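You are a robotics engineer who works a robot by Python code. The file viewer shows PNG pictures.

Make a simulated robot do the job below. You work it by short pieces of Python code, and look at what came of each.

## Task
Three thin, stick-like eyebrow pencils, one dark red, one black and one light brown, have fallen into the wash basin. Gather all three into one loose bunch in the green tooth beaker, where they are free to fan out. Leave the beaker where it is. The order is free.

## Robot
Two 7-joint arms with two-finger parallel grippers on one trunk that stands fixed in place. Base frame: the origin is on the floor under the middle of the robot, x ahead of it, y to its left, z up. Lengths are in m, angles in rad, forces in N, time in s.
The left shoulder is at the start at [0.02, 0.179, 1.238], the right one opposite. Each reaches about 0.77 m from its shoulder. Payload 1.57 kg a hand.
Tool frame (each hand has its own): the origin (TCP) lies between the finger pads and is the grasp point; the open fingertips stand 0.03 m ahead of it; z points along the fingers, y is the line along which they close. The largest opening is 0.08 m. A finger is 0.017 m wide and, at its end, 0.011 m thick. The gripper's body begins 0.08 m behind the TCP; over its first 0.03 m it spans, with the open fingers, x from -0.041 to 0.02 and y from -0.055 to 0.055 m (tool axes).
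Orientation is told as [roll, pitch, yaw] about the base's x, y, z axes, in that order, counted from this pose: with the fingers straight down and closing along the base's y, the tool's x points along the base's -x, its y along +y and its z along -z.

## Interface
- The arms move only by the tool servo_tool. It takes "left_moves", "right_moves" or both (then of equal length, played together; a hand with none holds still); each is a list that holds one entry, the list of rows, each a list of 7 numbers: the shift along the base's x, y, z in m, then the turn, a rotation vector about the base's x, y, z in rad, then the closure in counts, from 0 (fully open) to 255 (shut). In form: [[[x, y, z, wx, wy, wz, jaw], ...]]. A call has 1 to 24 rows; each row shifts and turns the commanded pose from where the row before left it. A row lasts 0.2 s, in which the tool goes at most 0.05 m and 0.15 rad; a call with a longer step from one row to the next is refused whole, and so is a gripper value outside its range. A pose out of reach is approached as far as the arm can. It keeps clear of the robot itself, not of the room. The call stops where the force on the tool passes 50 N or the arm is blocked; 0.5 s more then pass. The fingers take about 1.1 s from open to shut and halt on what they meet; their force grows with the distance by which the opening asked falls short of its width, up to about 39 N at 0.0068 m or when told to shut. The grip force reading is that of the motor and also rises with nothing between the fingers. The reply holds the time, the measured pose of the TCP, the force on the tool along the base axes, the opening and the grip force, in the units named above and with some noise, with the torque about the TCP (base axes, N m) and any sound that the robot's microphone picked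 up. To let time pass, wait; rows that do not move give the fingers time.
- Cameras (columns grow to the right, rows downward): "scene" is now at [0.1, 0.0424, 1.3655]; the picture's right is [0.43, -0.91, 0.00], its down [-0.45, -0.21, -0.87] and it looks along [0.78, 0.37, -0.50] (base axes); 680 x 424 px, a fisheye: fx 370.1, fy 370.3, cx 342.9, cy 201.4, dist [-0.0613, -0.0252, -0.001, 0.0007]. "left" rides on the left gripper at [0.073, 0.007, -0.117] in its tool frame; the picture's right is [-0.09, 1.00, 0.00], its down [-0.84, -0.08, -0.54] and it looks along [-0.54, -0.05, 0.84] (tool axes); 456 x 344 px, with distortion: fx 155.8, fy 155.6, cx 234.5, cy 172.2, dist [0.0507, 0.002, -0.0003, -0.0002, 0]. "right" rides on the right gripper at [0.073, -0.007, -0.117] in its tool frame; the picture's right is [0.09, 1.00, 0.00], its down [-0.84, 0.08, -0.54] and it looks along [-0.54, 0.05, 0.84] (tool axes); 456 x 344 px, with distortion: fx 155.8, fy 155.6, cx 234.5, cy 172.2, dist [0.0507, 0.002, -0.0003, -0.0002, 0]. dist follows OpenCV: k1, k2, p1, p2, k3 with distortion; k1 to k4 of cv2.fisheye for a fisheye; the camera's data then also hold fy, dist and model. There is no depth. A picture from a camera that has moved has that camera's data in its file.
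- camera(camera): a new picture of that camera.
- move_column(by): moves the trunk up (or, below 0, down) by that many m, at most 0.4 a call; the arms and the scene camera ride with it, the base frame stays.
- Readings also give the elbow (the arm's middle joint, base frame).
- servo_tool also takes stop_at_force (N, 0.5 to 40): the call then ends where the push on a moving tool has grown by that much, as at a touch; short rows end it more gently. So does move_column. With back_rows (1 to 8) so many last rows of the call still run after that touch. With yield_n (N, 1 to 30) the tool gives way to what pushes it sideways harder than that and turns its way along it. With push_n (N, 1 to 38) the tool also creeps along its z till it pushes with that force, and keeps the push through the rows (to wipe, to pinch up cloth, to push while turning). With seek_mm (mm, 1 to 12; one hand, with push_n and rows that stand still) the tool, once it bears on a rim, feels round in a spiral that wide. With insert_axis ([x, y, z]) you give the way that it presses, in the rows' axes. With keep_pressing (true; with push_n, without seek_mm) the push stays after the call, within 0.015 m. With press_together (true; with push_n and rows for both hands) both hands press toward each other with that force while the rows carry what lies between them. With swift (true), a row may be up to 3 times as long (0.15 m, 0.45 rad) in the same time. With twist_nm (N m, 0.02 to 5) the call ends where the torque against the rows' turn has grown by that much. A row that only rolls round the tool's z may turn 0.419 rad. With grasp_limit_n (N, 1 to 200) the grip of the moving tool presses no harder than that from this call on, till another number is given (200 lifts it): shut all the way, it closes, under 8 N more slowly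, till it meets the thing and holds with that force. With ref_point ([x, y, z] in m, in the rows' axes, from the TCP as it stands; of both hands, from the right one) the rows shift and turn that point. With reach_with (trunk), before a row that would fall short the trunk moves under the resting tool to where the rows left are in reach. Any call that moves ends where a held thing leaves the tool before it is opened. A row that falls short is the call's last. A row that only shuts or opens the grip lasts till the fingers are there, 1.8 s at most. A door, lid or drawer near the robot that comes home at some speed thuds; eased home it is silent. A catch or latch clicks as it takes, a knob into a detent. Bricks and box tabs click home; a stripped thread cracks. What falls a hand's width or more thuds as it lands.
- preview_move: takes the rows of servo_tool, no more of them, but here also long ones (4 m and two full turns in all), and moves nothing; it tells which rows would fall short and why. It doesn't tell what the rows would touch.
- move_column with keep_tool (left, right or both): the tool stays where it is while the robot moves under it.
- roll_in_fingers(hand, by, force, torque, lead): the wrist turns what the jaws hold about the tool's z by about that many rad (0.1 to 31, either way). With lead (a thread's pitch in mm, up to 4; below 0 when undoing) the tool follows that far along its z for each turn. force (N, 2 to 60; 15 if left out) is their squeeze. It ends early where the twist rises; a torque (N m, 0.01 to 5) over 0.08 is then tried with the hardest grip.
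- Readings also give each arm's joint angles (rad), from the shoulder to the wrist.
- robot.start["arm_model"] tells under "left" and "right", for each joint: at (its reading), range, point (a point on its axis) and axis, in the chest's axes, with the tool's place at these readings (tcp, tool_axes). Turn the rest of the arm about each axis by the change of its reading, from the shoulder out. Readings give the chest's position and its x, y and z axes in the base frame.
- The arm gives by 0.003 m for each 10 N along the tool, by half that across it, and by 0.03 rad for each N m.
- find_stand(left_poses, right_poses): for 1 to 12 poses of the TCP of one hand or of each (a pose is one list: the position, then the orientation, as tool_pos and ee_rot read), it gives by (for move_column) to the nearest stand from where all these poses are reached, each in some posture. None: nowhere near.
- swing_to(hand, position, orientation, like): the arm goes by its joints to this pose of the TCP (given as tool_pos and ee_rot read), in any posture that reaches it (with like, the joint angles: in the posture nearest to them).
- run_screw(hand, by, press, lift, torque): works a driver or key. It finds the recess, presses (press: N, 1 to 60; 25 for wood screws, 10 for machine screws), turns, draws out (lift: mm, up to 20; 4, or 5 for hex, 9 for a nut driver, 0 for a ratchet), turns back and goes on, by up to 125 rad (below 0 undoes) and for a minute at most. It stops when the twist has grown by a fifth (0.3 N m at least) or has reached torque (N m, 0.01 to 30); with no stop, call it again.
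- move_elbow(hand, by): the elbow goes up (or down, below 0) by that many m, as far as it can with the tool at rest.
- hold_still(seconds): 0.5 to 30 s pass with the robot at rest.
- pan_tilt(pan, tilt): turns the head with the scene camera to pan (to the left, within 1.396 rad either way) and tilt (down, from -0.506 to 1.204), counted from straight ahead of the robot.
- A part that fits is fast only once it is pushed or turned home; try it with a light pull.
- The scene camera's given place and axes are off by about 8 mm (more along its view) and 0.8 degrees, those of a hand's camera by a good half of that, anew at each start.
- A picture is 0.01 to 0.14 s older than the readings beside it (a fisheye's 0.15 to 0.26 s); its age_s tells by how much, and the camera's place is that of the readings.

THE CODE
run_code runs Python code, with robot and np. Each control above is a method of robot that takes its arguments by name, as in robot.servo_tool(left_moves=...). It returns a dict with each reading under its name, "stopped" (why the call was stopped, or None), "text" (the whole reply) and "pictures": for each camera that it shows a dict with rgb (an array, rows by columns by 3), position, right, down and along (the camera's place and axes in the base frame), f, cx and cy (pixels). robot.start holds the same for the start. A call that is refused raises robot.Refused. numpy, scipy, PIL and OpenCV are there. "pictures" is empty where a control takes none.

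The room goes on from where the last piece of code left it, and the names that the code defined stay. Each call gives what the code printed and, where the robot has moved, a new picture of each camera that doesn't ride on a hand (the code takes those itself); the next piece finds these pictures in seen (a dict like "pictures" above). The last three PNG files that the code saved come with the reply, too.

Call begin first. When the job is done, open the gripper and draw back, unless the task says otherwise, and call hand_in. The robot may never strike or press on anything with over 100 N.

Request:
begin()

```text
The code runs in /workdir/runs/start0.
clock: 0.0
left_tool_pos: [0.2776, 0.3449, 1.2719]
left_ee_rot: [0.0, -0.001, -0.001]
left_contact_force: [-0.1, -0.4, -0.1]
left_wrist_torque: [0.02, 0.02, -0.03]
left_grip_width: 0.0799
left_gripper_force: 0.1
left_joint angles: [0.127, 2.19, 0.251, 1.805, 2.272, -1.754, 0.342]
left_elbow: [0.0242, 0.4099, 1.4182]
right_tool_pos: [0.4001, 0.0091, 1.3673]
right_ee_rot: [-0.001, -0.001, -0.001]
right_contact_force: [0.0, -0.1, -0.3]
right_wrist_torque: [0.04, -0.01, 0.01]
right_grip_width: 0.0798
right_gripper_force: 0.1
right_joint angles: [2.388, -0.019, -1.819, 0.724, -0.817, 2.011, -2.33]
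right_elbow: [0.2244, -0.1471, 1.4444]
trunk travel left (down, up): [-0.291, 0.279]
chest position: [-0.0006, -0.0012, 1.2382]
chest axes: [[1.0, 0.0, 0.0], [0.0, 1.0, 0.0], [0.0, 0.0, 1.0]]
head pan, tilt: [0.44, 0.524]
at 0 s; pictures: scene
```

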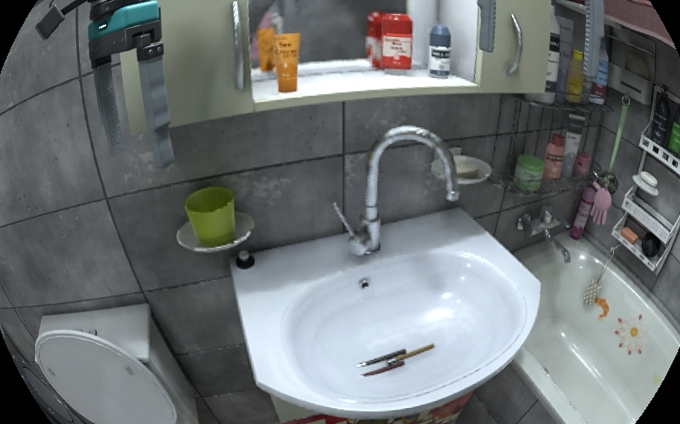

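```python
from PIL import Image
import cv2, json
print(robot.start.keys())
print(json.dumps(robot.start['arm_model'],default=str)[:3000])
def save(p,name,scale=2,crop=None):
    im=Image.fromarray(p['rgb'])
    if crop: im=im.crop(crop)
    im=im.resize((int(im.width*scale),int(im.height*scale)),Image.BICUBIC)
    im.save(name)
for c in ['scene','left','right']:
    r=robot.camera(camera=c)
    p=r['pictures'][c]
    print(c,{k:v for k,v in p.items() if k!='rgb'})
    save(p,c+'.png',2)
    globals()['P0_'+c]=p
```

```text
dict_keys(['stopped', 'text', 'clock', 'left_tool_pos', 'left_ee_rot', 'left_contact_force', 'left_wrist_torque', 'left_grip_width', 'left_gripper_force', 'left_joint angles', 'left_elbow', 'right_tool_pos', 'right_ee_rot', 'right_contact_force', 'right_wrist_torque', 'right_grip_width', 'right_gripper_force', 'right_joint angles', 'right_elbow', 'trunk travel left (down, up)', 'chest position', 'chest axes', 'head pan, tilt', 'pictures', 'arm_model'])
{"left": {"at": [0.12828, 2.19056, 0.25115, 1.80432, 2.27259, -1.75353, 0.34139], "range": [[-1.15192, 2.96706], [-0.40143, 2.56563], [-2.56563, 2.56563], [0.03491, 2.51327], [-2.86234, 2.86234], [-2.00713, 2.00713], [-3.00197, 3.00197]], "point": [[0.02, 0.1132, 0.0], [0.02, 0.1792, 0.0], [0.0135, 0.2503, 0.0503], [0.0248, 0.4122, 0.1769], [0.1086, 0.4054, 0.2106], [0.278, 0.3453, 0.2439], [0.278, 0.3453, 0.1889]], "axis": [[0.0, -1.0, 0.0], [0.9918, 0.0, 0.1278], [0.0743, -0.8141, -0.576], [0.3473, 0.5626, -0.7503], [-0.9266, 0.3288, -0.1823], [-0.3343, -0.9425, -0.0009], [-0.0009, -0.0006, 1.0]], "slides": [false, false, false, false, false, false, false], "tcp": [0.2782, 0.3454, 0.0339], "tool_axes": [[-1.0, -0.0006, -0.0009], [-0.0006, 1.0, 0.0006], [0.0009, 0.0006, -1.0]]}, "right": {"at": [2.38813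, -0.01885, -1.81916, 0.72396, -0.81716, 2.00992, -2.32984], "range": [[-1.15192, 2.96706], [-0.40143, 2.56563], [-2.56563, 2.56563], [0.03491, 2.51327], [-2.86234, 2.86234], [-2.00713, 2.00713], [-3.00197, 3.00197]], "point": [[0.02, -0.1132, 0.0], [0.02, -0.1792, 0.0], [0.0798, -0.1776, 0.0637], [0.2239, -0.1463, 0.2072], [0.2868, -0.11, 0.2614], [0.4006, 0.0099, 0.3393], [0.4007, 0.0099, 0.2843]], "axis": [[0.0, -1.0, 0.0], [0.7294, 0.0, -0.6841], [0.684, 0.0189, 0.7292], [-0.7102, 0.2458, 0.6597], [0.6229, 0.6561, 0.4261], [-0.7252, 0.6886, 0.0], [0.0007, 0.0007, -1.0]], "slides": [false, false, false, false, false, false, false], "tcp": [0.4008, 0.01, 0.1293], "tool_axes": [[-1.0, 0.0005, -0.0007], [0.0005, 1.0, 0.0007], [0.0007, 0.0007, -1.0]]}}
scene {'position': array([0.1   , 0.0424, 1.3655]), 'right': array([ 0.4253, -0.905 ,  0.    ]), 'down': array([-0.4526, -0.2127, -0.866 ]), 'along': array([ 0.7837,  0.3683, -0.5001]), 'f': 370.1, 'cx': 342.9, 'cy': 201.4, 'fy': 370.3, 'dist': array([-0.0613, -0.0252, -0.001 ,  0.0007]), 'model': 'fisheye', 'age_s': 0.255}
left {'position': array([0.2072, 0.3507, 1.3889]), 'right': array([0.0918, 0.9958, 0.0015]), 'down': array([ 0.8359, -0.0778,  0.5434]), 'along': array([ 0.5413, -0.0487, -0.8394]), 'f': 155.8, 'cx': 234.5, 'cy': 172.2, 'fy': 155.6, 'dist': array([ 0.0507,  0.002 , -0.0003, -0.0002,  0.    ]), 'model': 'radial', 'age_s': 0.02}
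right {'position': array([0.3282, 0.0043, 1.4844]), 'right': array([-9.100e-02,  9.959e-01,  6.000e-04]), 'down': array([0.8366, 0.0761, 0.5424]), 'along': array([ 0.5402,  0.0499, -0.8401]), 'f': 155.8, 'cx': 234.5, 'cy': 172.2, 'fy': 155.6, 'dist': array([ 0.0507,  0.002 , -0.0003, -0.0002,  0.    ]), 'model': 'radial', 'age_s': 0.044}
at 0 s; pictures: scene.png, left.png, right.png
```

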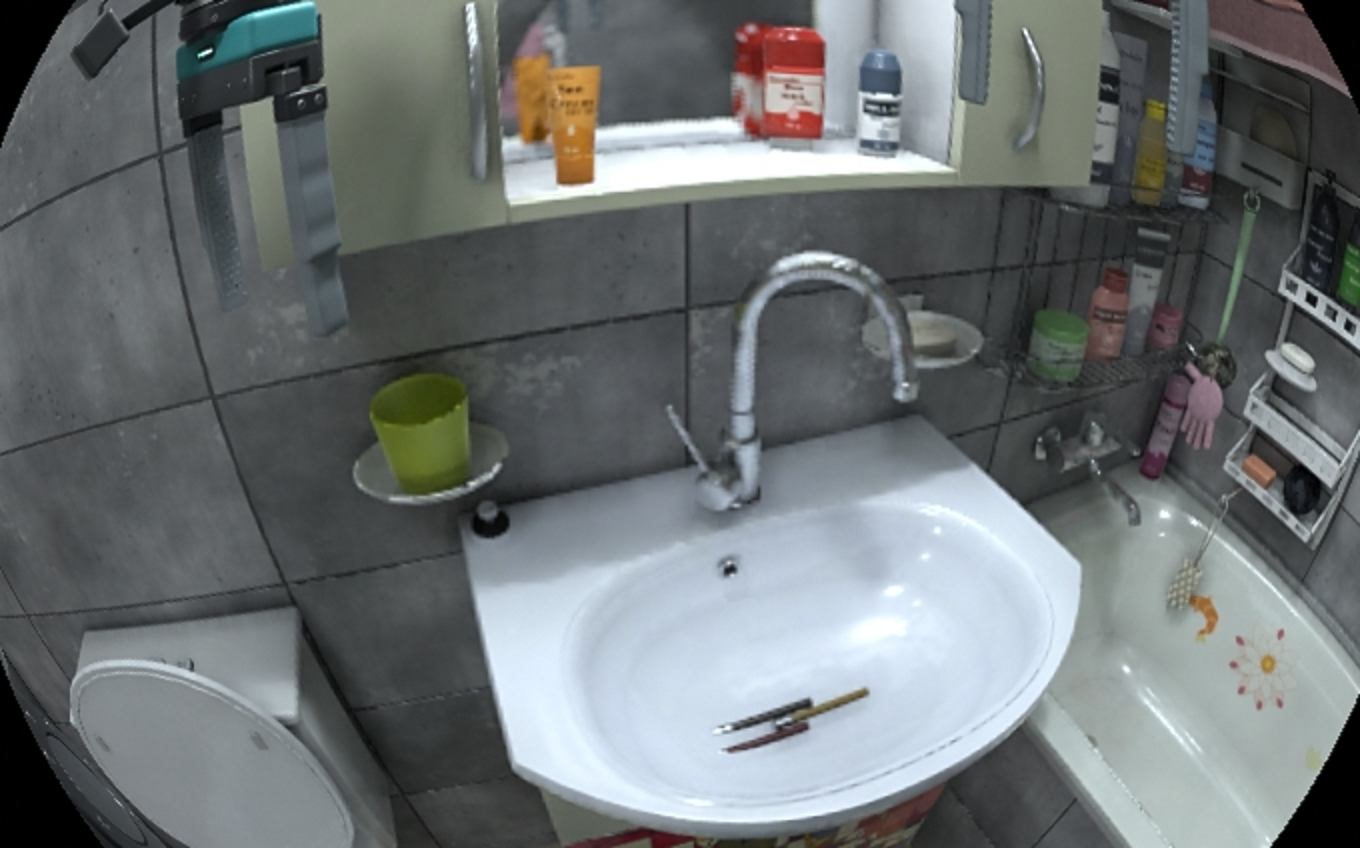

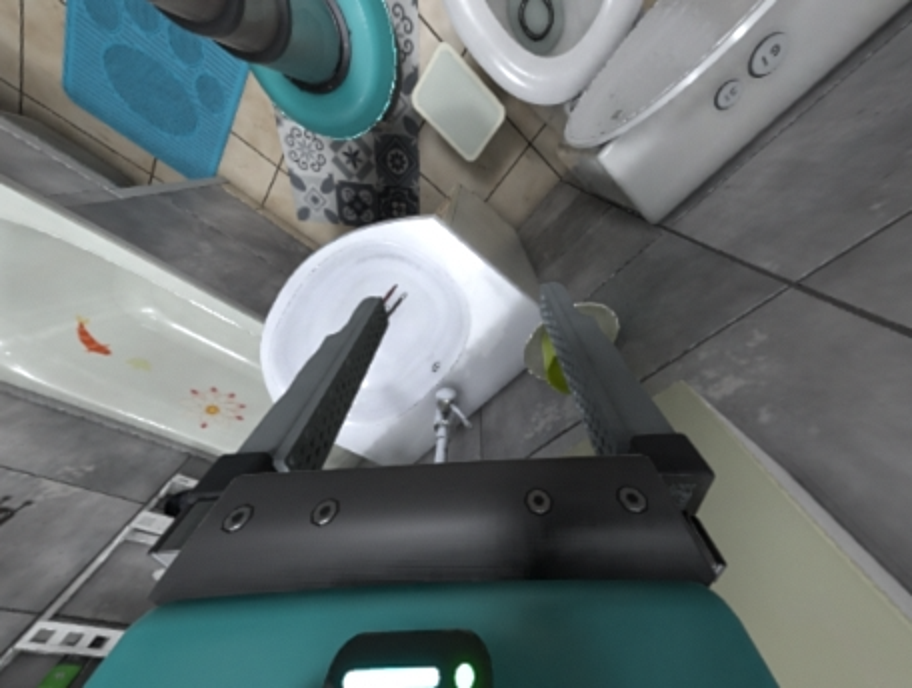

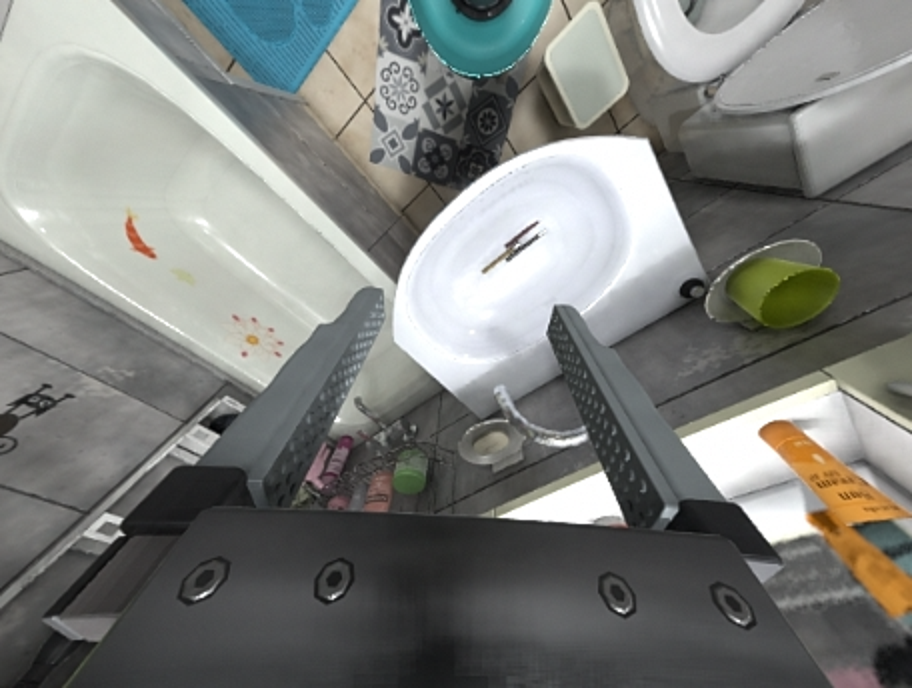

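```python
def K_(p): return np.array([[p['f'],0,p['cx']],[0,p.get('fy',p['f']),p['cy']],[0,0,1.]])
def Rc(p): return np.array([p['right'],p['down'],p['along']]).T
def ray(p,u,v):
    pt=np.array([[[u,v]]],float)
    if p['model']=='fisheye': n=cv2.fisheye.undistortPoints(pt,K_(p),np.array(p['dist'],float))[0,0]
    else: n=cv2.undistortPointsIter(pt,K_(p),np.array(p['dist'],float),None,None,(3,100,1e-9))[0,0]
    d=Rc(p)@np.array([n[0],n[1],1]); return np.array(p['position'],float),d/np.linalg.norm(d)
def proj(p,X):
    X=np.atleast_2d(np.array(X,float)); c=(X-p['position'])@Rc(p)
    if p['model']=='fisheye': o=cv2.fisheye.projectPoints(c[None],np.zeros(3),np.zeros(3),K_(p),np.array(p['dist'],float))[0][0]
    else: o=cv2.projectPoints(c,np.zeros(3),np.zeros(3),K_(p),np.array(p['dist'],float))[0][:,0]
    return o
def tri(*obs):
    A=np.zeros((3,3));b=np.zeros(3);rs=[ray(*o) for o in obs]
    for o,d in rs:
        M=np.eye(3)-np.outer(d,d);A+=M;b+=M@o
    X=np.linalg.solve(A,b)
    return X.round(4),[round(float(np.linalg.norm(np.cross(X-o,d))),4) for o,d in rs]
def onz(p,u,v,z):
    o,d=ray(p,u,v);return o+d*(z-o[2])/d[2]
S,L,R=P0_scene,P0_left,P0_right
h=lambda p,u,v:(p,u/2-.25,v/2-.25)
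print('brown end',tri(h(S,868,692),h(R,482,272)))
print('red tip',tri(h(S,722,751),h(R,540,221),h(L,396,285)))
print('black tip',tri(h(S,714,732),h(R,547,231),h(L,406,293)))
print('beaker top',tri(h(S,420,398),h(R,799,298)))
print('plug',tri(h(S,490,520),h(R,692,289)))
print('spout',tri(h(S,906,396),h(R,500,390)))
print('overflow',tri(h(S,728,567),h(L,436,367)))
print('tap base',tri(h(S,742,495),h(L,446,395)))
print('corner FL',tri(h(S,514,768),h(R,648,139),h(L,437,217)))
print('corner BL',tri(h(S,460,518),h(L,540,305)))
print('corner BR',tri(h(S,922,416),h(R,482,418)))
print('corner FR',tri(h(S,1080,565),h(R,394,340)))
print('suncream bottom',tri(h(S,575,182),h(R,775,430)))
print('cab corner',tri(h(S,508,206),h(R,832,378)))
save(S,'a.png',6,(330,310,460,400)); save(R,'b.png',8,(220,90,300,160)); save(S,'c.png',5,(160,170,280,280))
```

```text
brown end (array([0.5801, 0.0615, 0.772 ]), [0.0041, 0.0041])
red tip (array([0.4543, 0.1725, 0.7667]), [0.0065, 0.0045, 0.0094])
black tip (array([0.4731, 0.1903, 0.7671]), [0.0053, 0.0037, 0.0086])
beaker top (array([0.4778, 0.4743, 1.068 ]), [0.0011, 0.0011])
plug (array([0.5389, 0.4721, 0.8888]), [0.0024, 0.0024])
spout (array([0.7112, 0.1004, 1.0381]), [0.0033, 0.0033])
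overflow (array([0.6091, 0.2401, 0.8549]), [0.0069, 0.0069])
tap base (array([0.6635, 0.2542, 0.8966]), [0.015, 0.015])
corner FL (array([0.3054, 0.2903, 0.8683]), [0.0043, 0.0005, 0.0044])
corner BL (array([0.435 , 0.4303, 0.9691]), [0.0174, 0.0174])
corner BR (array([0.9337, 0.0969, 0.8959]), [0.0038, 0.0038])
corner FR (array([ 0.7113, -0.124 ,  0.8931]), [0.0053, 0.0053])
suncream bottom (array([0.5626, 0.3531, 1.2417]), [0.0005, 0.0005])
cab corner (array([0.4918, 0.363 , 1.2398]), [0.0007, 0.0007])
at 0 s; pictures: a.png, b.png, c.png
```

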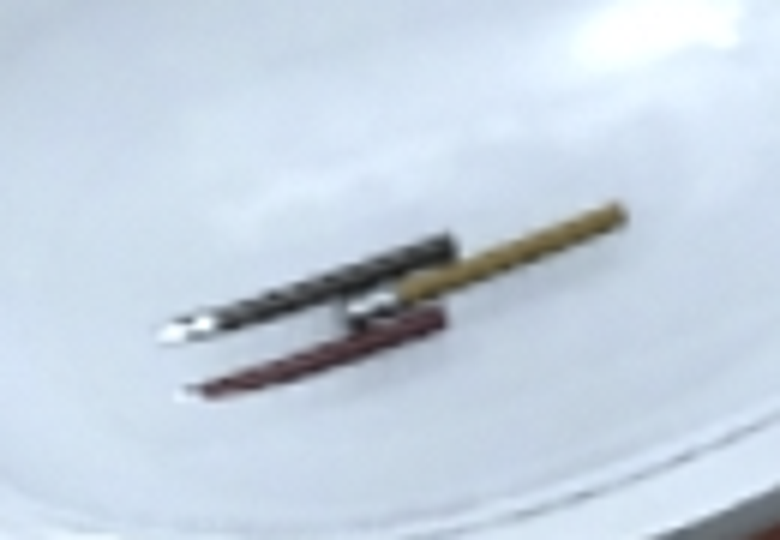

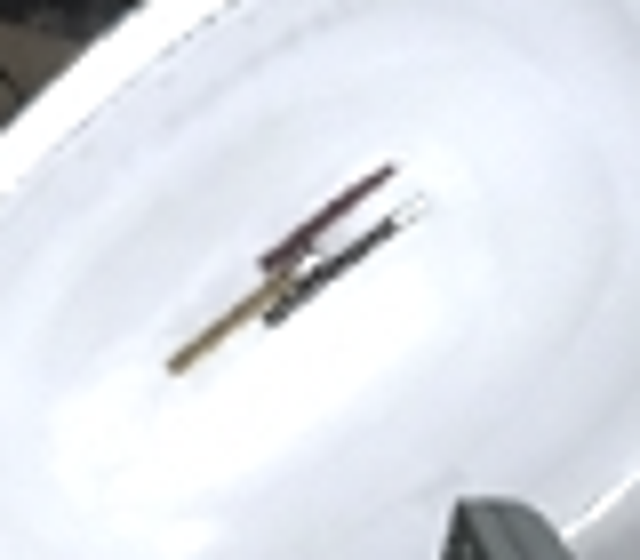

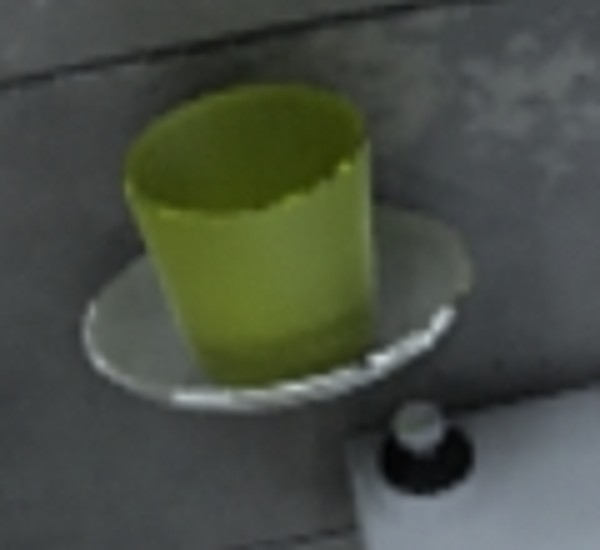

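```python
from scipy.spatial.transform import Rotation as Rot
R0=np.diag([-1.,1,-1])
def e2R(e): return Rot.from_euler('xyz',e).as_matrix()@R0
def R2e(Rm): return Rot.from_matrix(Rm@R0.T).as_euler('xyz')
last=dict(robot.start)
def upd(r):
    for k,v in r.items():
        if k not in('pictures',): last[k]=v
    return r
def pose(hd): return np.array(last[hd+'_tool_pos'],float),e2R(last[hd+'_ee_rot'])
JAW={'left':0,'right':0}
def mkrows(p0,Ra,p1,Rb,jaw,step=0.03,rstep=0.11):
    dp=np.array(p1)-p0; rv=Rot.from_matrix(Rb@Ra.T).as_rotvec()
    n=int(max(1,np.ceil(np.linalg.norm(dp)/step),np.ceil(np.linalg.norm(rv)/rstep)))
    return [list(map(float,list(dp/n)+list(rv/n)))+[jaw] for _ in range(n)]
def show(hd):
    print(hd,'pos',np.round(last[hd+'_tool_pos'],4),'rot',np.round(last[hd+'_ee_rot'],3),'F',last[hd+'_contact_force'],'w',last[hd+'_grip_width'],'gf',last[hd+'_gripper_force'],'elb',last[hd+'_elbow'],'q',last[hd+'_joint angles'],'stop',last['stopped'])
def go(hd,p1,Rb=None,jaw=None,step=0.03,rstep=0.11,quiet=False,**kw):
    p0,Ra=pose(hd)
    if Rb is None: Rb=Ra
    if jaw is not None: JAW[hd]=jaw
    rows=mkrows(p0,Ra,p1,Rb,JAW[hd],step,rstep)
    for i in range(0,len(rows),24):
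        r=upd(robot.servo_tool(**{hd+'_moves':[rows[i:i+24]]},**kw))
        if r['stopped']: print(r['text']);break
    if not quiet: show(hd)
    return r
def prev(hd,poses):
    p0,Ra=pose(hd);rows=[]
    for p1,Rb in poses:
        rows+=mkrows(p0,Ra,p1,Rb,JAW[hd],0.15,0.5);p0,Ra=np.array(p1),Rb
    print(len(rows),robot.preview_move(**{hd+'_moves':[rows]})['text'])
def cam(c): return robot.camera(camera=c)['pictures'][c]
def axes(z,x):
    z=np.array(z,float);z/=np.linalg.norm(z);x=np.array(x,float);x-=z*(x@z);x/=np.linalg.norm(x)
    return np.array([x,np.cross(z,x),z]).T
nW=np.array([0.69,0.724,0]);wW=np.array([0.724,-0.69,0]);UP=np.array([0,0,1.])
Rg=axes(-UP,-wW); Rh=axes(nW,UP)
print(R2e(Rg),R2e(Rh))
prev('left',[([0.33,0.25,1.1],Rg),([0.5,0.14,0.95],Rg),([0.52,0.13,0.79],Rg)])
prev('left',[([0.33,0.25,1.1],Rg),([0.45,0.2,1.0],Rg),([0.40,0.39,1.13],Rh),([0.478,0.474,1.13],Rh)])
prev('left',[([0.38,0.37,1.13],Rh),([0.478,0.474,1.13],Rh)])
print(robot.find_stand(left_poses=[[0.52,0.13,0.79]+list(R2e(Rg)),[0.478,0.474,1.13]+list(R2e(Rh))])['text'])
```

```text
solution.py:74: UserWarning: Gimbal lock detected. Setting third angle to zero since it is not possible to uniquely determine all angles.
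[ 0.          0.         -0.76135753] [2.33215386 1.57079633 0.        ]
6 left hand would fall short: row 4, 5, 6 (row 4: joint 1, 2 at its end (1 is at the shoulder); short by 0.072 m and 0.0 rad; another posture of the arm reaches the last pose; with reach_with the robot looks for a place from which the rows are in reach)
10 every row is in reach
7 every row is in reach
by: -0.2
at 0 s; pictures: scene
```

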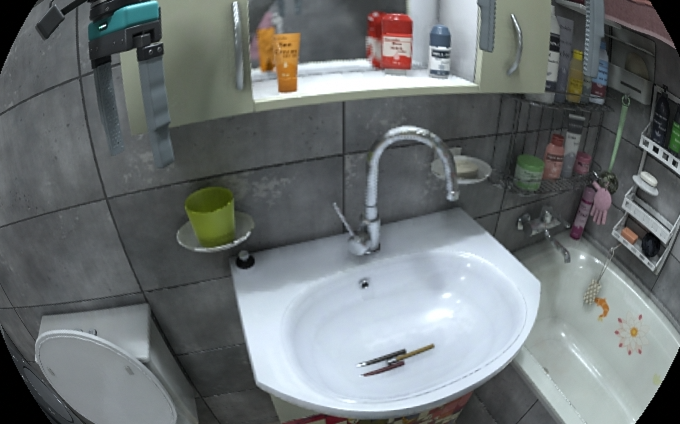

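```python
import warnings; warnings.filterwarnings('ignore')
upd(robot.pan_tilt(pan=-0.7,tilt=0.4)); A=cam('scene'); save(A,'a.png',1.5)
upd(robot.pan_tilt(pan=1.1,tilt=0.3)); B=cam('scene'); save(B,'b.png',1.5)
upd(robot.pan_tilt(pan=0.6,tilt=0.6)); S1=cam('scene'); save(S1,'c.png',2)
print({k:v for k,v in S1.items() if k!='rgb'})
```

```text
{'position': array([0.0901, 0.0547, 1.3579]), 'right': array([ 0.5637, -0.826 ,  0.    ]), 'down': array([-0.467 , -0.3187, -0.8248]), 'along': array([ 0.6813,  0.465 , -0.5654]), 'f': 370.1, 'cx': 342.9, 'cy': 201.4, 'fy': 370.3, 'dist': array([-0.0613, -0.0252, -0.001 ,  0.0007]), 'model': 'fisheye', 'age_s': 0.262}
at 5 s; pictures: scene, a.png, b.png, c.png
```

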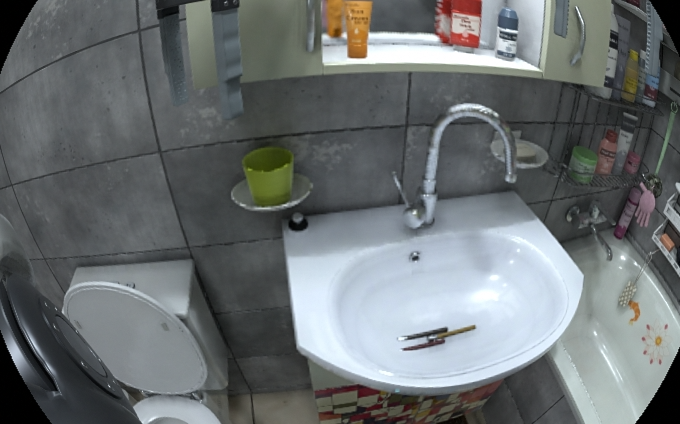

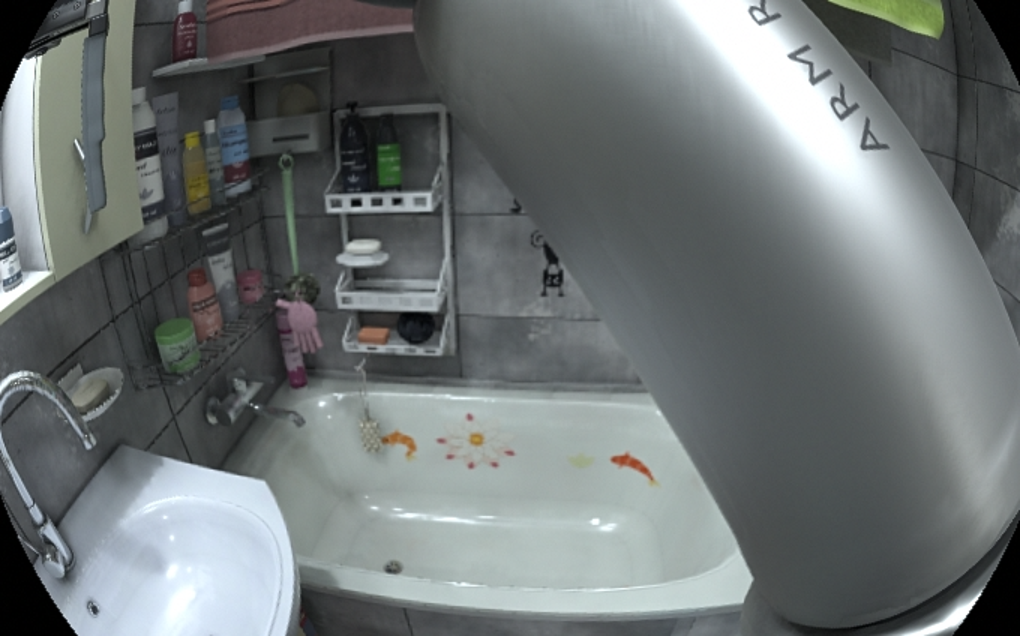

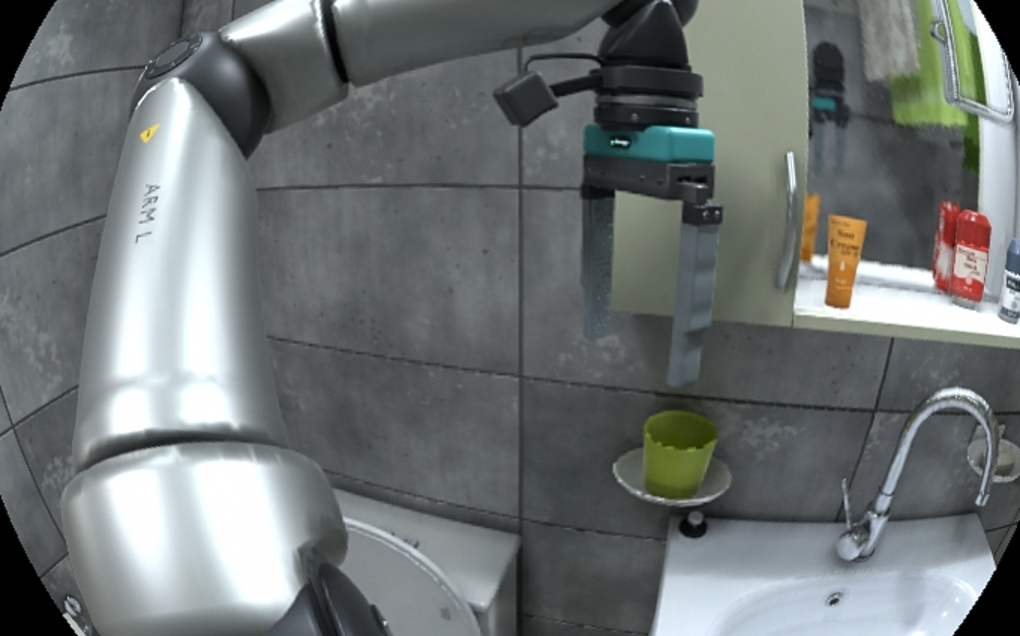

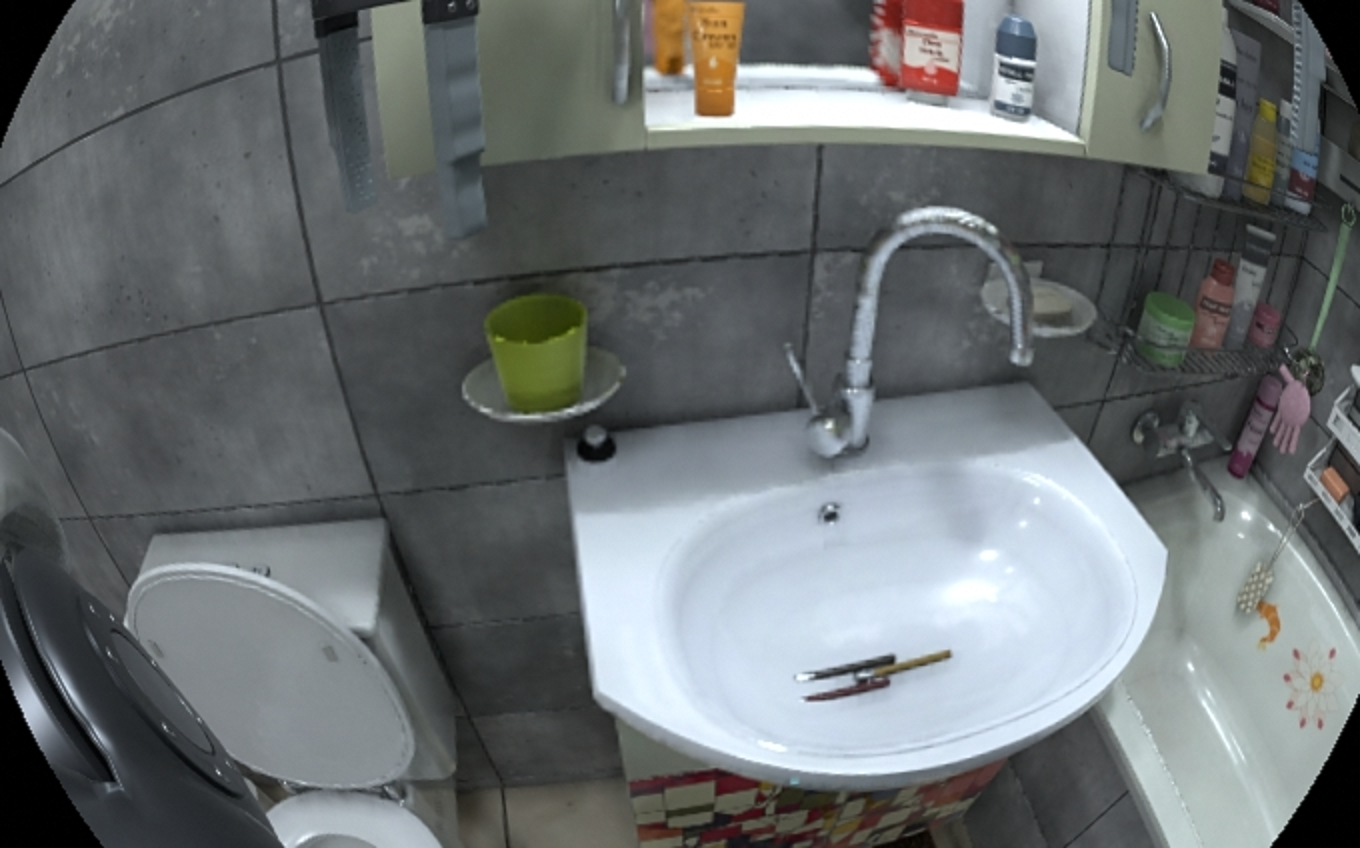

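```python
prev('right',[([0.33,-0.2,1.33],R0)])
go('right',[0.33,-0.2,1.33],R0)
Rv=axes(nW*np.cos(0.6)-UP*np.sin(0.6),UP)
print('x',Rv[:,0])
prev('left',[([0.33,0.32,1.15],Rg),([0.36,0.35,1.12],Rh)])
```

```text
2 every row is in reach
right pos [ 0.33   -0.1995  1.331 ] rot [ 0.001 -0.002 -0.001] F [0.0, 0.0, 0.1] w 0.0798 gf 0.1 elb [0.1559, -0.3654, 1.4172] q [2.527, 0.785, -1.836, 1.588, -0.881, 1.974, -2.285] stop None
x [0.38951294 0.40870633 0.82537192]
7 left hand would fall short: row 7 (row 7: joint 2, 4, 6 at its end (1 is at the shoulder); short by 0.002 m and 0.14 rad; another posture of the arm reaches the last pose; with reach_with the robot looks for a place from which the rows are in reach)
at 7 s; pictures: scene
```

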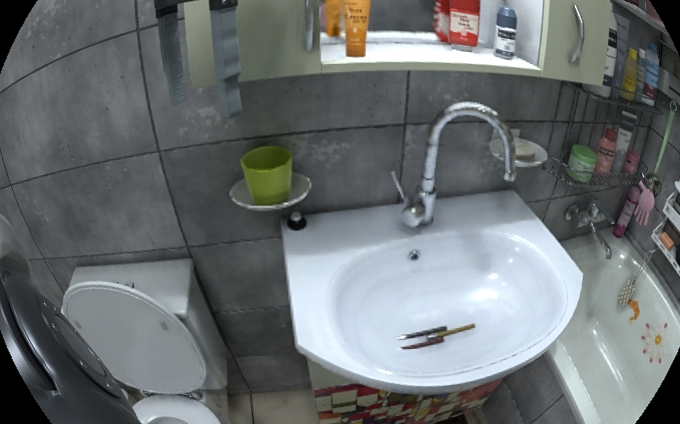

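```python
from scipy.optimize import least_squares
AM=robot.start['arm_model']
def fk(hd,q,chest):
    m=AM[hd];Rm=np.eye(3);t=np.zeros(3);pts=[]
    for i in range(7):
        a=np.array(m['axis'][i]);a=a/np.linalg.norm(a);p=np.array(m['point'][i]);pts.append(Rm@p+t+chest)
        Ri=Rot.from_rotvec(a*(q[i]-m['at'][i])).as_matrix()
        t=Rm@(p-Ri@p)+t;Rm=Rm@Ri
    return Rm@np.array(m['tcp'])+t+chest,Rm@np.array(m['tool_axes']).T,np.array(pts)
def ik(hd,p,Rt,chest,q0,w=0.003):
    rg=np.array(AM[hd]['range']);mid=rg.mean(1);half=(rg[:,1]-rg[:,0])/2
    def f(q):
        a,b,_=fk(hd,q,chest)
        return np.r_[(a-p)*3,Rot.from_matrix(b@Rt.T).as_rotvec(),w*((q-mid)/half)**3]
    s=least_squares(f,np.clip(q0,rg[:,0]+1e-3,rg[:,1]-1e-3),bounds=(rg[:,0],rg[:,1]),max_nfev=60)
    return s.x,np.linalg.norm(s.fun[:6]),np.min(np.minimum(s.x-rg[:,0],rg[:,1]-s.x))
print(fk('right',last['right_joint angles'],np.array(last['chest position']))[:2])
rng=np.random.default_rng(0)
rg=np.array(AM['left']['range'])
for dz in(-0.2,):
  ch=np.array([0,0,1.238+dz])
  for nm,p,Rt in[('grasp',[0.52,0.13,0.79],Rg),('beak',[0.478,0.474,1.13],Rh),('pre',[0.39,0.385,1.13],Rh)]:
    sols=[]
    for k in range(10):
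        q,e,mg=ik('left',np.array(p),Rt,ch,rng.uniform(rg[:,0],rg[:,1]) if k else np.array(last['left_joint angles']),0.02)
        if e<0.005 and not any(np.abs(q-s).max()<0.3 for s in sols):
            sols.append(q);print(dz,nm,k,q.round(2),round(mg,2),fk('left',q,ch)[2][3].round(2))
```

```text
(array([ 0.32938811, -0.19750375,  1.33046017]), array([[-0.9999943 , -0.00115643,  0.00328629],
       [-0.00114867,  0.99999655,  0.00251315],
       [-0.00328954,  0.00250901, -0.99999193]]))
-0.2 grasp 1 [ 1.79  0.36 -2.18  1.12 -1.13  1.21  3.  ] 0.0 [0.3  0.26 1.08]
-0.2 grasp 5 [ 1.25  0.38 -1.07  1.12 -2.01  1.76  3.  ] 0.0 [0.29 0.26 0.96]
-0.2 grasp 9 [ 1.53  0.44 -1.63  1.13  1.57 -1.48 -0.07] 0.53 [0.3  0.28 1.02]
-0.2 beak 0 [-0.33  2.03  0.38  1.97  0.37 -1.35 -1.41] 0.54 [0.09 0.44 1.16]
-0.2 beak 1 [ 0.95  0.09  0.45  1.97  2.66  1.2  -0.16] 0.2 [0.27 0.22 0.89]
-0.2 beak 4 [-0.27  2.12  0.25  1.97 -2.73  1.31  1.83] 0.13 [0.09 0.42 1.18]
-0.2 pre 0 [-0.09  2.15  0.28  2.43  0.56 -1.69 -1.25] 0.09 [0.06 0.42 1.2 ]
-0.2 pre 1 [ 0.89 -0.16  0.32  2.43 -0.67 -1.45  2.79] 0.08 [0.26 0.14 0.88]
-0.2 pre 2 [ 0.84 -0.    0.24  2.43  2.5   1.55 -0.21] 0.09 [0.26 0.18 0.86]
-0.2 pre 3 [ 1.83  1.35 -1.43  2.43  0.26 -1.92 -1.79] 0.08 [0.11 0.46 1.07]
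-0.2 pre 9 [-0.06  2.2   0.24  2.43 -2.56  1.66  1.94] 0.09 [0.06 0.41 1.21]
at 7 s; pictures: none, as the robot has not moved
```

```python
upd(robot.move_column(by=-0.17)); show('left'); show('right'); print(last['chest position'])
ch=np.array(last['chest position']);q0=np.array(last['left_joint angles'])
pt=np.array([0.38,0.2,1.04])
q,e,mg=ik('left',pt,Rg,ch,np.array([1.8,0.9,-1.7,1.8,1.6,-1.6,0.]),0.02);print(q.round(2),e,mg)
for s in np.linspace(0,1,11):
    a,b,pts=fk('left',q0+(q-q0)*s,ch);print(a.round(3),round(a@nW,3),b[:,2].round(2),pts[3].round(2),round(pts[5]@nW,2))
```

```text
left pos [0.2791 0.3461 1.1028] rot [ 0.002 -0.001 -0.001] F [-0.1, -0.5, -1.1] w 0.0799 gf 0.1 elb [0.0278, 0.4147, 1.2457] q [0.129, 2.185, 0.25, 1.812, 2.267, -1.751, 0.346] stop None
right pos [ 0.3314 -0.1976  1.1593] rot [-0.001 -0.002 -0.001] F [0.4, -0.1, 0.3] w 0.0798 gf 0.0 elb [0.1555, -0.3661, 1.2515] q [2.532, 0.787, -1.854, 1.602, -0.88, 1.96, -2.285] stop None
[-0.0001, -0.001, 1.0704]
[ 2.2   0.87 -1.8   1.75  2.01 -1.76  0.11] 0.00037782266610972054 0.24717687867753835
[0.278 0.344 1.102] 0.441 [ 0.  0. -1.] [0.02 0.41 1.25] 0.44
[0.266 0.373 1.083] 0.453 [ 0.05 -0.12 -0.99] [0.   0.44 1.21] 0.47
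[0.264 0.384 1.057] 0.46 [ 0.08 -0.25 -0.96] [-0.01  0.45  1.17] 0.49
[0.273 0.378 1.031] 0.462 [ 0.09 -0.36 -0.93] [0.   0.46 1.13] 0.5
[0.29  0.359 1.01 ] 0.459 [ 0.07 -0.45 -0.89] [0.02 0.47 1.1 ] 0.52
[0.311 0.329 0.997] 0.452 [ 0.03 -0.49 -0.87] [0.06 0.47 1.08] 0.52
[0.331 0.293 0.993] 0.441 [-0.02 -0.49 -0.87] [0.09 0.46 1.07] 0.52
[0.349 0.258 0.997] 0.427 [-0.06 -0.44 -0.9 ] [0.13 0.45 1.08] 0.5
[0.362 0.228 1.007] 0.415 [-0.08 -0.33 -0.94] [0.16 0.43 1.11] 0.48
[0.372 0.208 1.021] 0.407 [-0.06 -0.18 -0.98] [0.18 0.41 1.14] 0.44
[0.38 0.2  1.04] 0.407 [ 0. -0. -1.] [0.19 0.38 1.19] 0.41
at 10 s; pictures: scene
```

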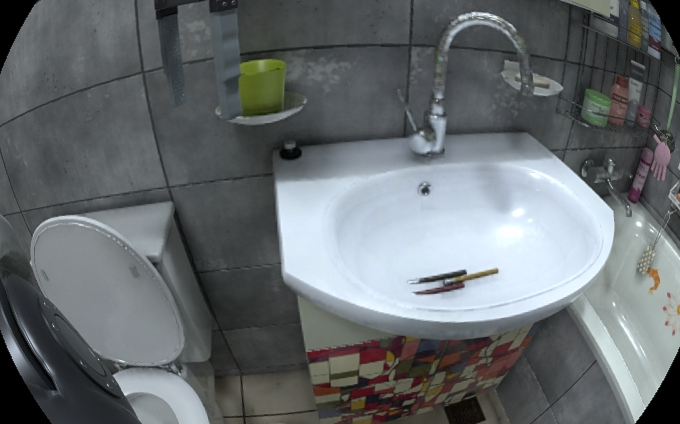

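```python
S2=cam('scene');L2=cam('left')
prev('left',[([0.29,0.24,1.08],R0)])
go('left',[0.29,0.24,1.08],R0)
ch=np.array(last['chest position']);q0=np.array(last['left_joint angles'])
pt=np.array([0.36,0.17,1.04])
q,e,mg=ik('left',pt,Rg,ch,np.array([1.8,0.9,-1.7,1.8,1.6,-1.6,0.]),0.02);print(q.round(2),e,mg)
for s in np.linspace(0,1,11):
    a,b,pts=fk('left',q0+(q-q0)*s,ch);print(a.round(3),round(a@nW,3),b[:,2].round(2),pts[3].round(2),round(pts[5]@nW,2))
save(S2,'a.png',2)
```

```text
1 every row is in reach
left pos [0.2877 0.2395 1.0795] rot [0.002 0.001 0.001] F [-0.2, 0.5, -0.3] w 0.0799 gf 0.0 elb [0.0579, 0.38, 1.2744] q [-0.075, 2.32, 0.497, 1.986, 2.395, -1.555, 0.635] stop None
[ 2.21  0.84 -1.76  1.83  2.06 -1.74  0.24] 0.0003580533478490325 0.2676627495443409
[0.289 0.24  1.08 ] 0.373 [ 0.  0. -1.] [0.06 0.38 1.27] 0.37
[0.28  0.288 1.083] 0.402 [ 0.07 -0.11 -0.99] [0.02 0.42 1.24] 0.41
[0.273 0.318 1.071] 0.419 [ 0.12 -0.24 -0.96] [-0.    0.44  1.2 ] 0.44
[0.275 0.328 1.051] 0.427 [ 0.15 -0.37 -0.92] [-0.    0.46  1.15] 0.46
[0.285 0.32  1.03 ] 0.428 [ 0.13 -0.47 -0.87] [0.01 0.47 1.11] 0.48
[0.301 0.295 1.015] 0.422 [ 0.09 -0.54 -0.83] [0.04 0.47 1.08] 0.49
[0.319 0.261 1.009] 0.409 [ 0.02 -0.56 -0.83] [0.08 0.47 1.07] 0.49
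[0.333 0.225 1.009] 0.393 [-0.04 -0.51 -0.86] [0.13 0.45 1.08] 0.48
[0.344 0.194 1.015] 0.378 [-0.08 -0.4  -0.92] [0.16 0.43 1.1 ] 0.45
[0.352 0.174 1.024] 0.369 [-0.06 -0.22 -0.97] [0.19 0.41 1.14] 0.41
[0.36 0.17 1.04] 0.371 [ 0. -0. -1.] [0.2  0.38 1.19] 0.37
at 11 s; pictures: scene, a.png
```

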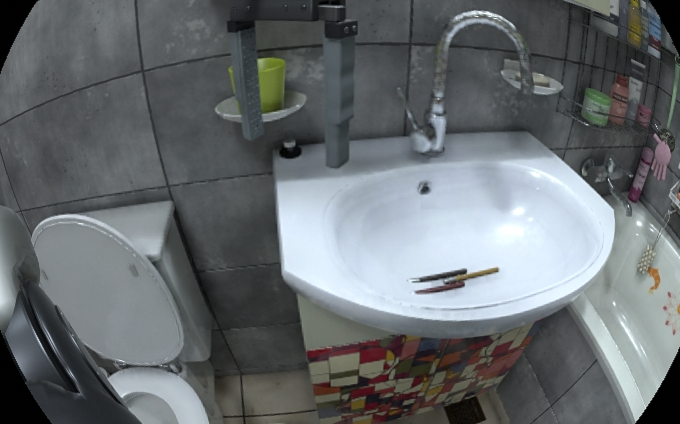

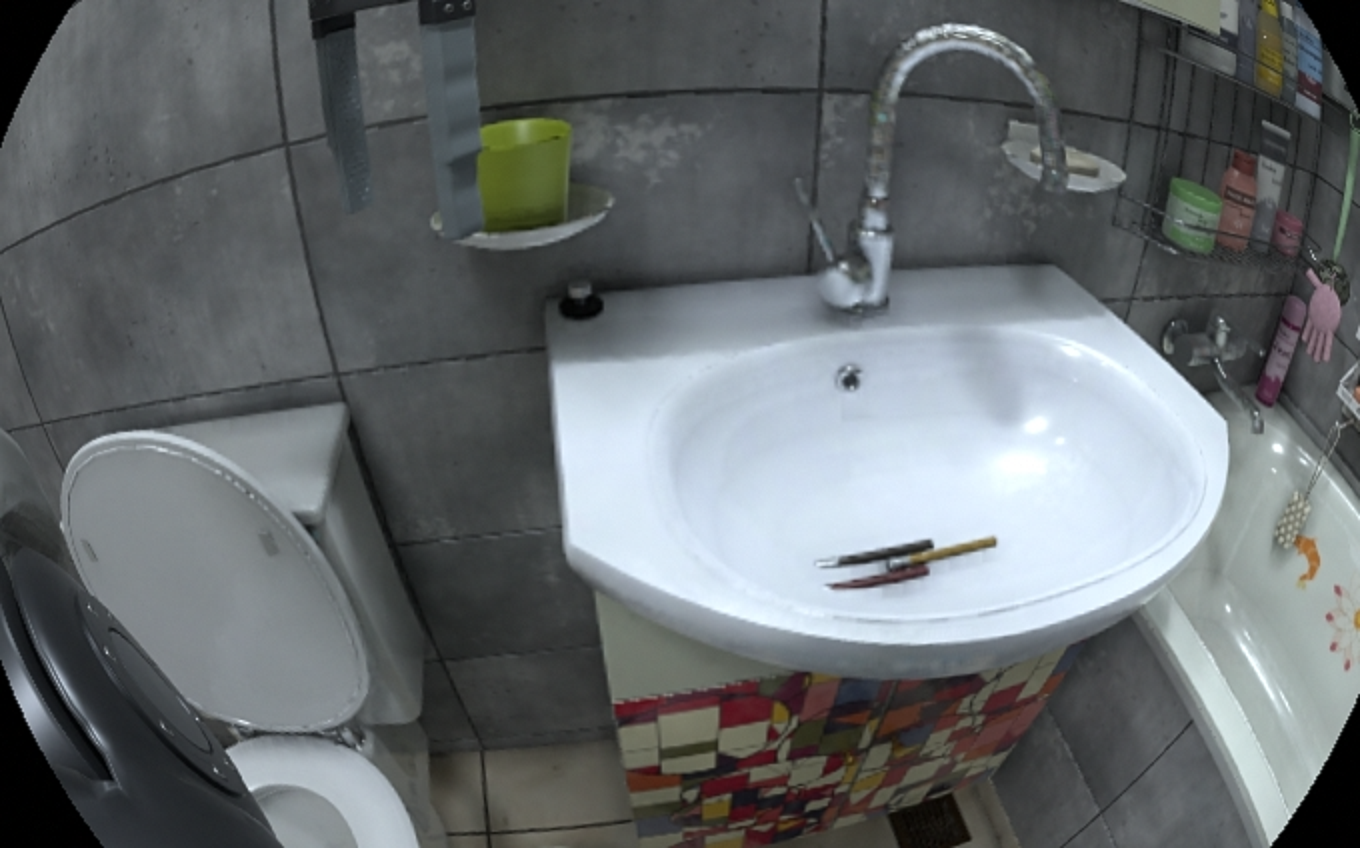

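```python
S3=cam('scene')
r=upd(robot.swing_to(hand='left',position=list(map(float,pt)),orientation=list(map(float,R2e(Rg))),like=list(map(float,q))));show('left')
prev('left',[([0.48,0.15,0.95],Rg),([0.52,0.13,0.79],Rg),([0.55,0.09,0.79],Rg)])
L3=cam('left');save(L3,'a.png',2)
```

```text
left pos [0.3593 0.1697 1.04  ] rot [ 0.002  0.    -0.76 ] F [-0.3, -0.4, 0.6] w 0.0799 gf 0.0 elb [0.2023, 0.375, 1.1828] q [2.136, 0.845, -1.669, 1.838, 2.021, -1.784, 0.262] stop None
5 every row is in reach
at 16 s; pictures: scene, a.png
```

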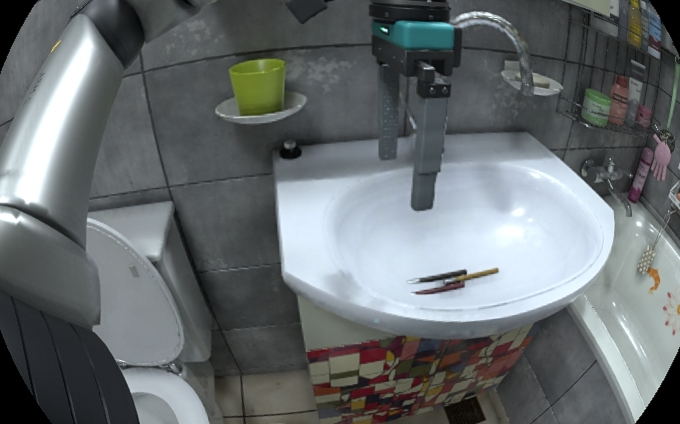

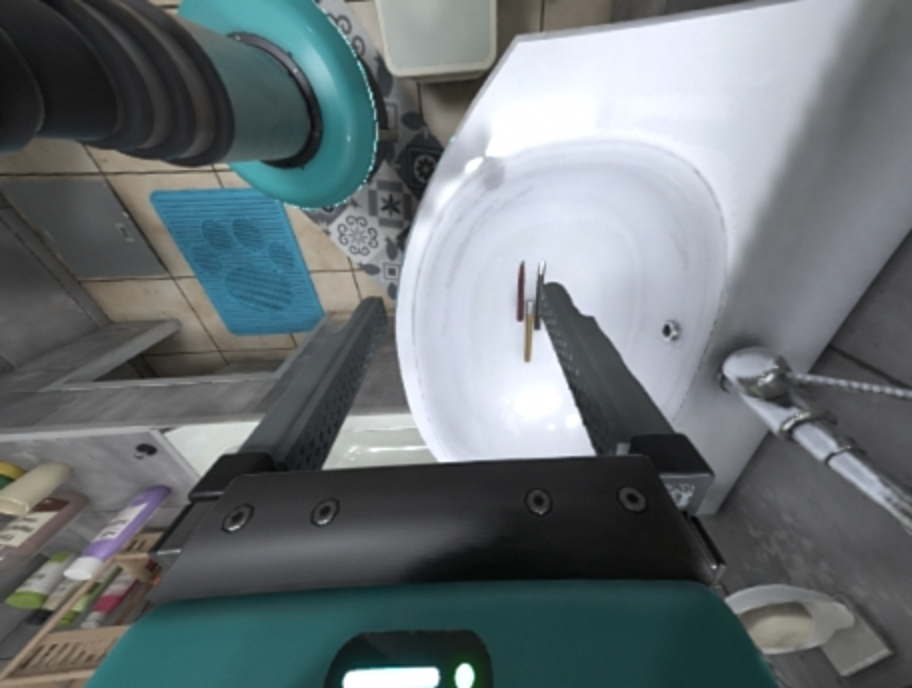

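```python
go('left',[0.47,0.14,0.96],Rg)
go('left',[0.49,0.10,0.87],Rg); robot.hold_still(seconds=0.5); La=cam('left')
go('left',[0.55,0.155,0.87],Rg); robot.hold_still(seconds=0.5); Lb=cam('left')
go('left',[0.52,0.127,0.84],Rg); upd(robot.hold_still(seconds=0.5)); Lc=cam('left')
save(La,'a.png',5,(170,50,350,210));save(Lb,'b.png',5,(120,50,300,210));save(Lc,'c.png',5,(140,50,320,210))
```

```text
left pos [0.4705 0.1414 0.9597] rot [-0.001  0.001 -0.762] F [-0.4, -0.5, 0.4] w 0.0799 gf 0.0 elb [0.2631, 0.3159, 1.153] q [1.918, 0.579, -1.775, 1.408, 1.859, -1.611, 0.042] stop None
left pos [0.4907 0.1003 0.8708] rot [ 0.001  0.001 -0.762] F [-0.7, 0.4, -0.8] w 0.0799 gf 0.1 elb [0.2925, 0.2791, 1.1096] q [1.738, 0.445, -1.82, 1.316, 1.765, -1.442, 0.077] stop None
left pos [0.5477 0.153  0.8681] rot [-0.003  0.    -0.764] F [-0.5, 0.1, 0.8] w 0.0799 gf 0.1 elb [0.2988, 0.2578, 1.0916] q [1.676, 0.368, -1.791, 0.887, 1.765, -1.494, -0.264] stop None
left pos [0.522  0.1282 0.8401] rot [ 0.001  0.    -0.762] F [0.6, -0.3, -0.3] w 0.0799 gf 0.0 elb [0.2974, 0.2744, 1.0866] q [1.663, 0.422, -1.817, 1.119, 1.738, -1.422, -0.087] stop None
at 22 s; pictures: scene, a.png, b.png, c.png
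```

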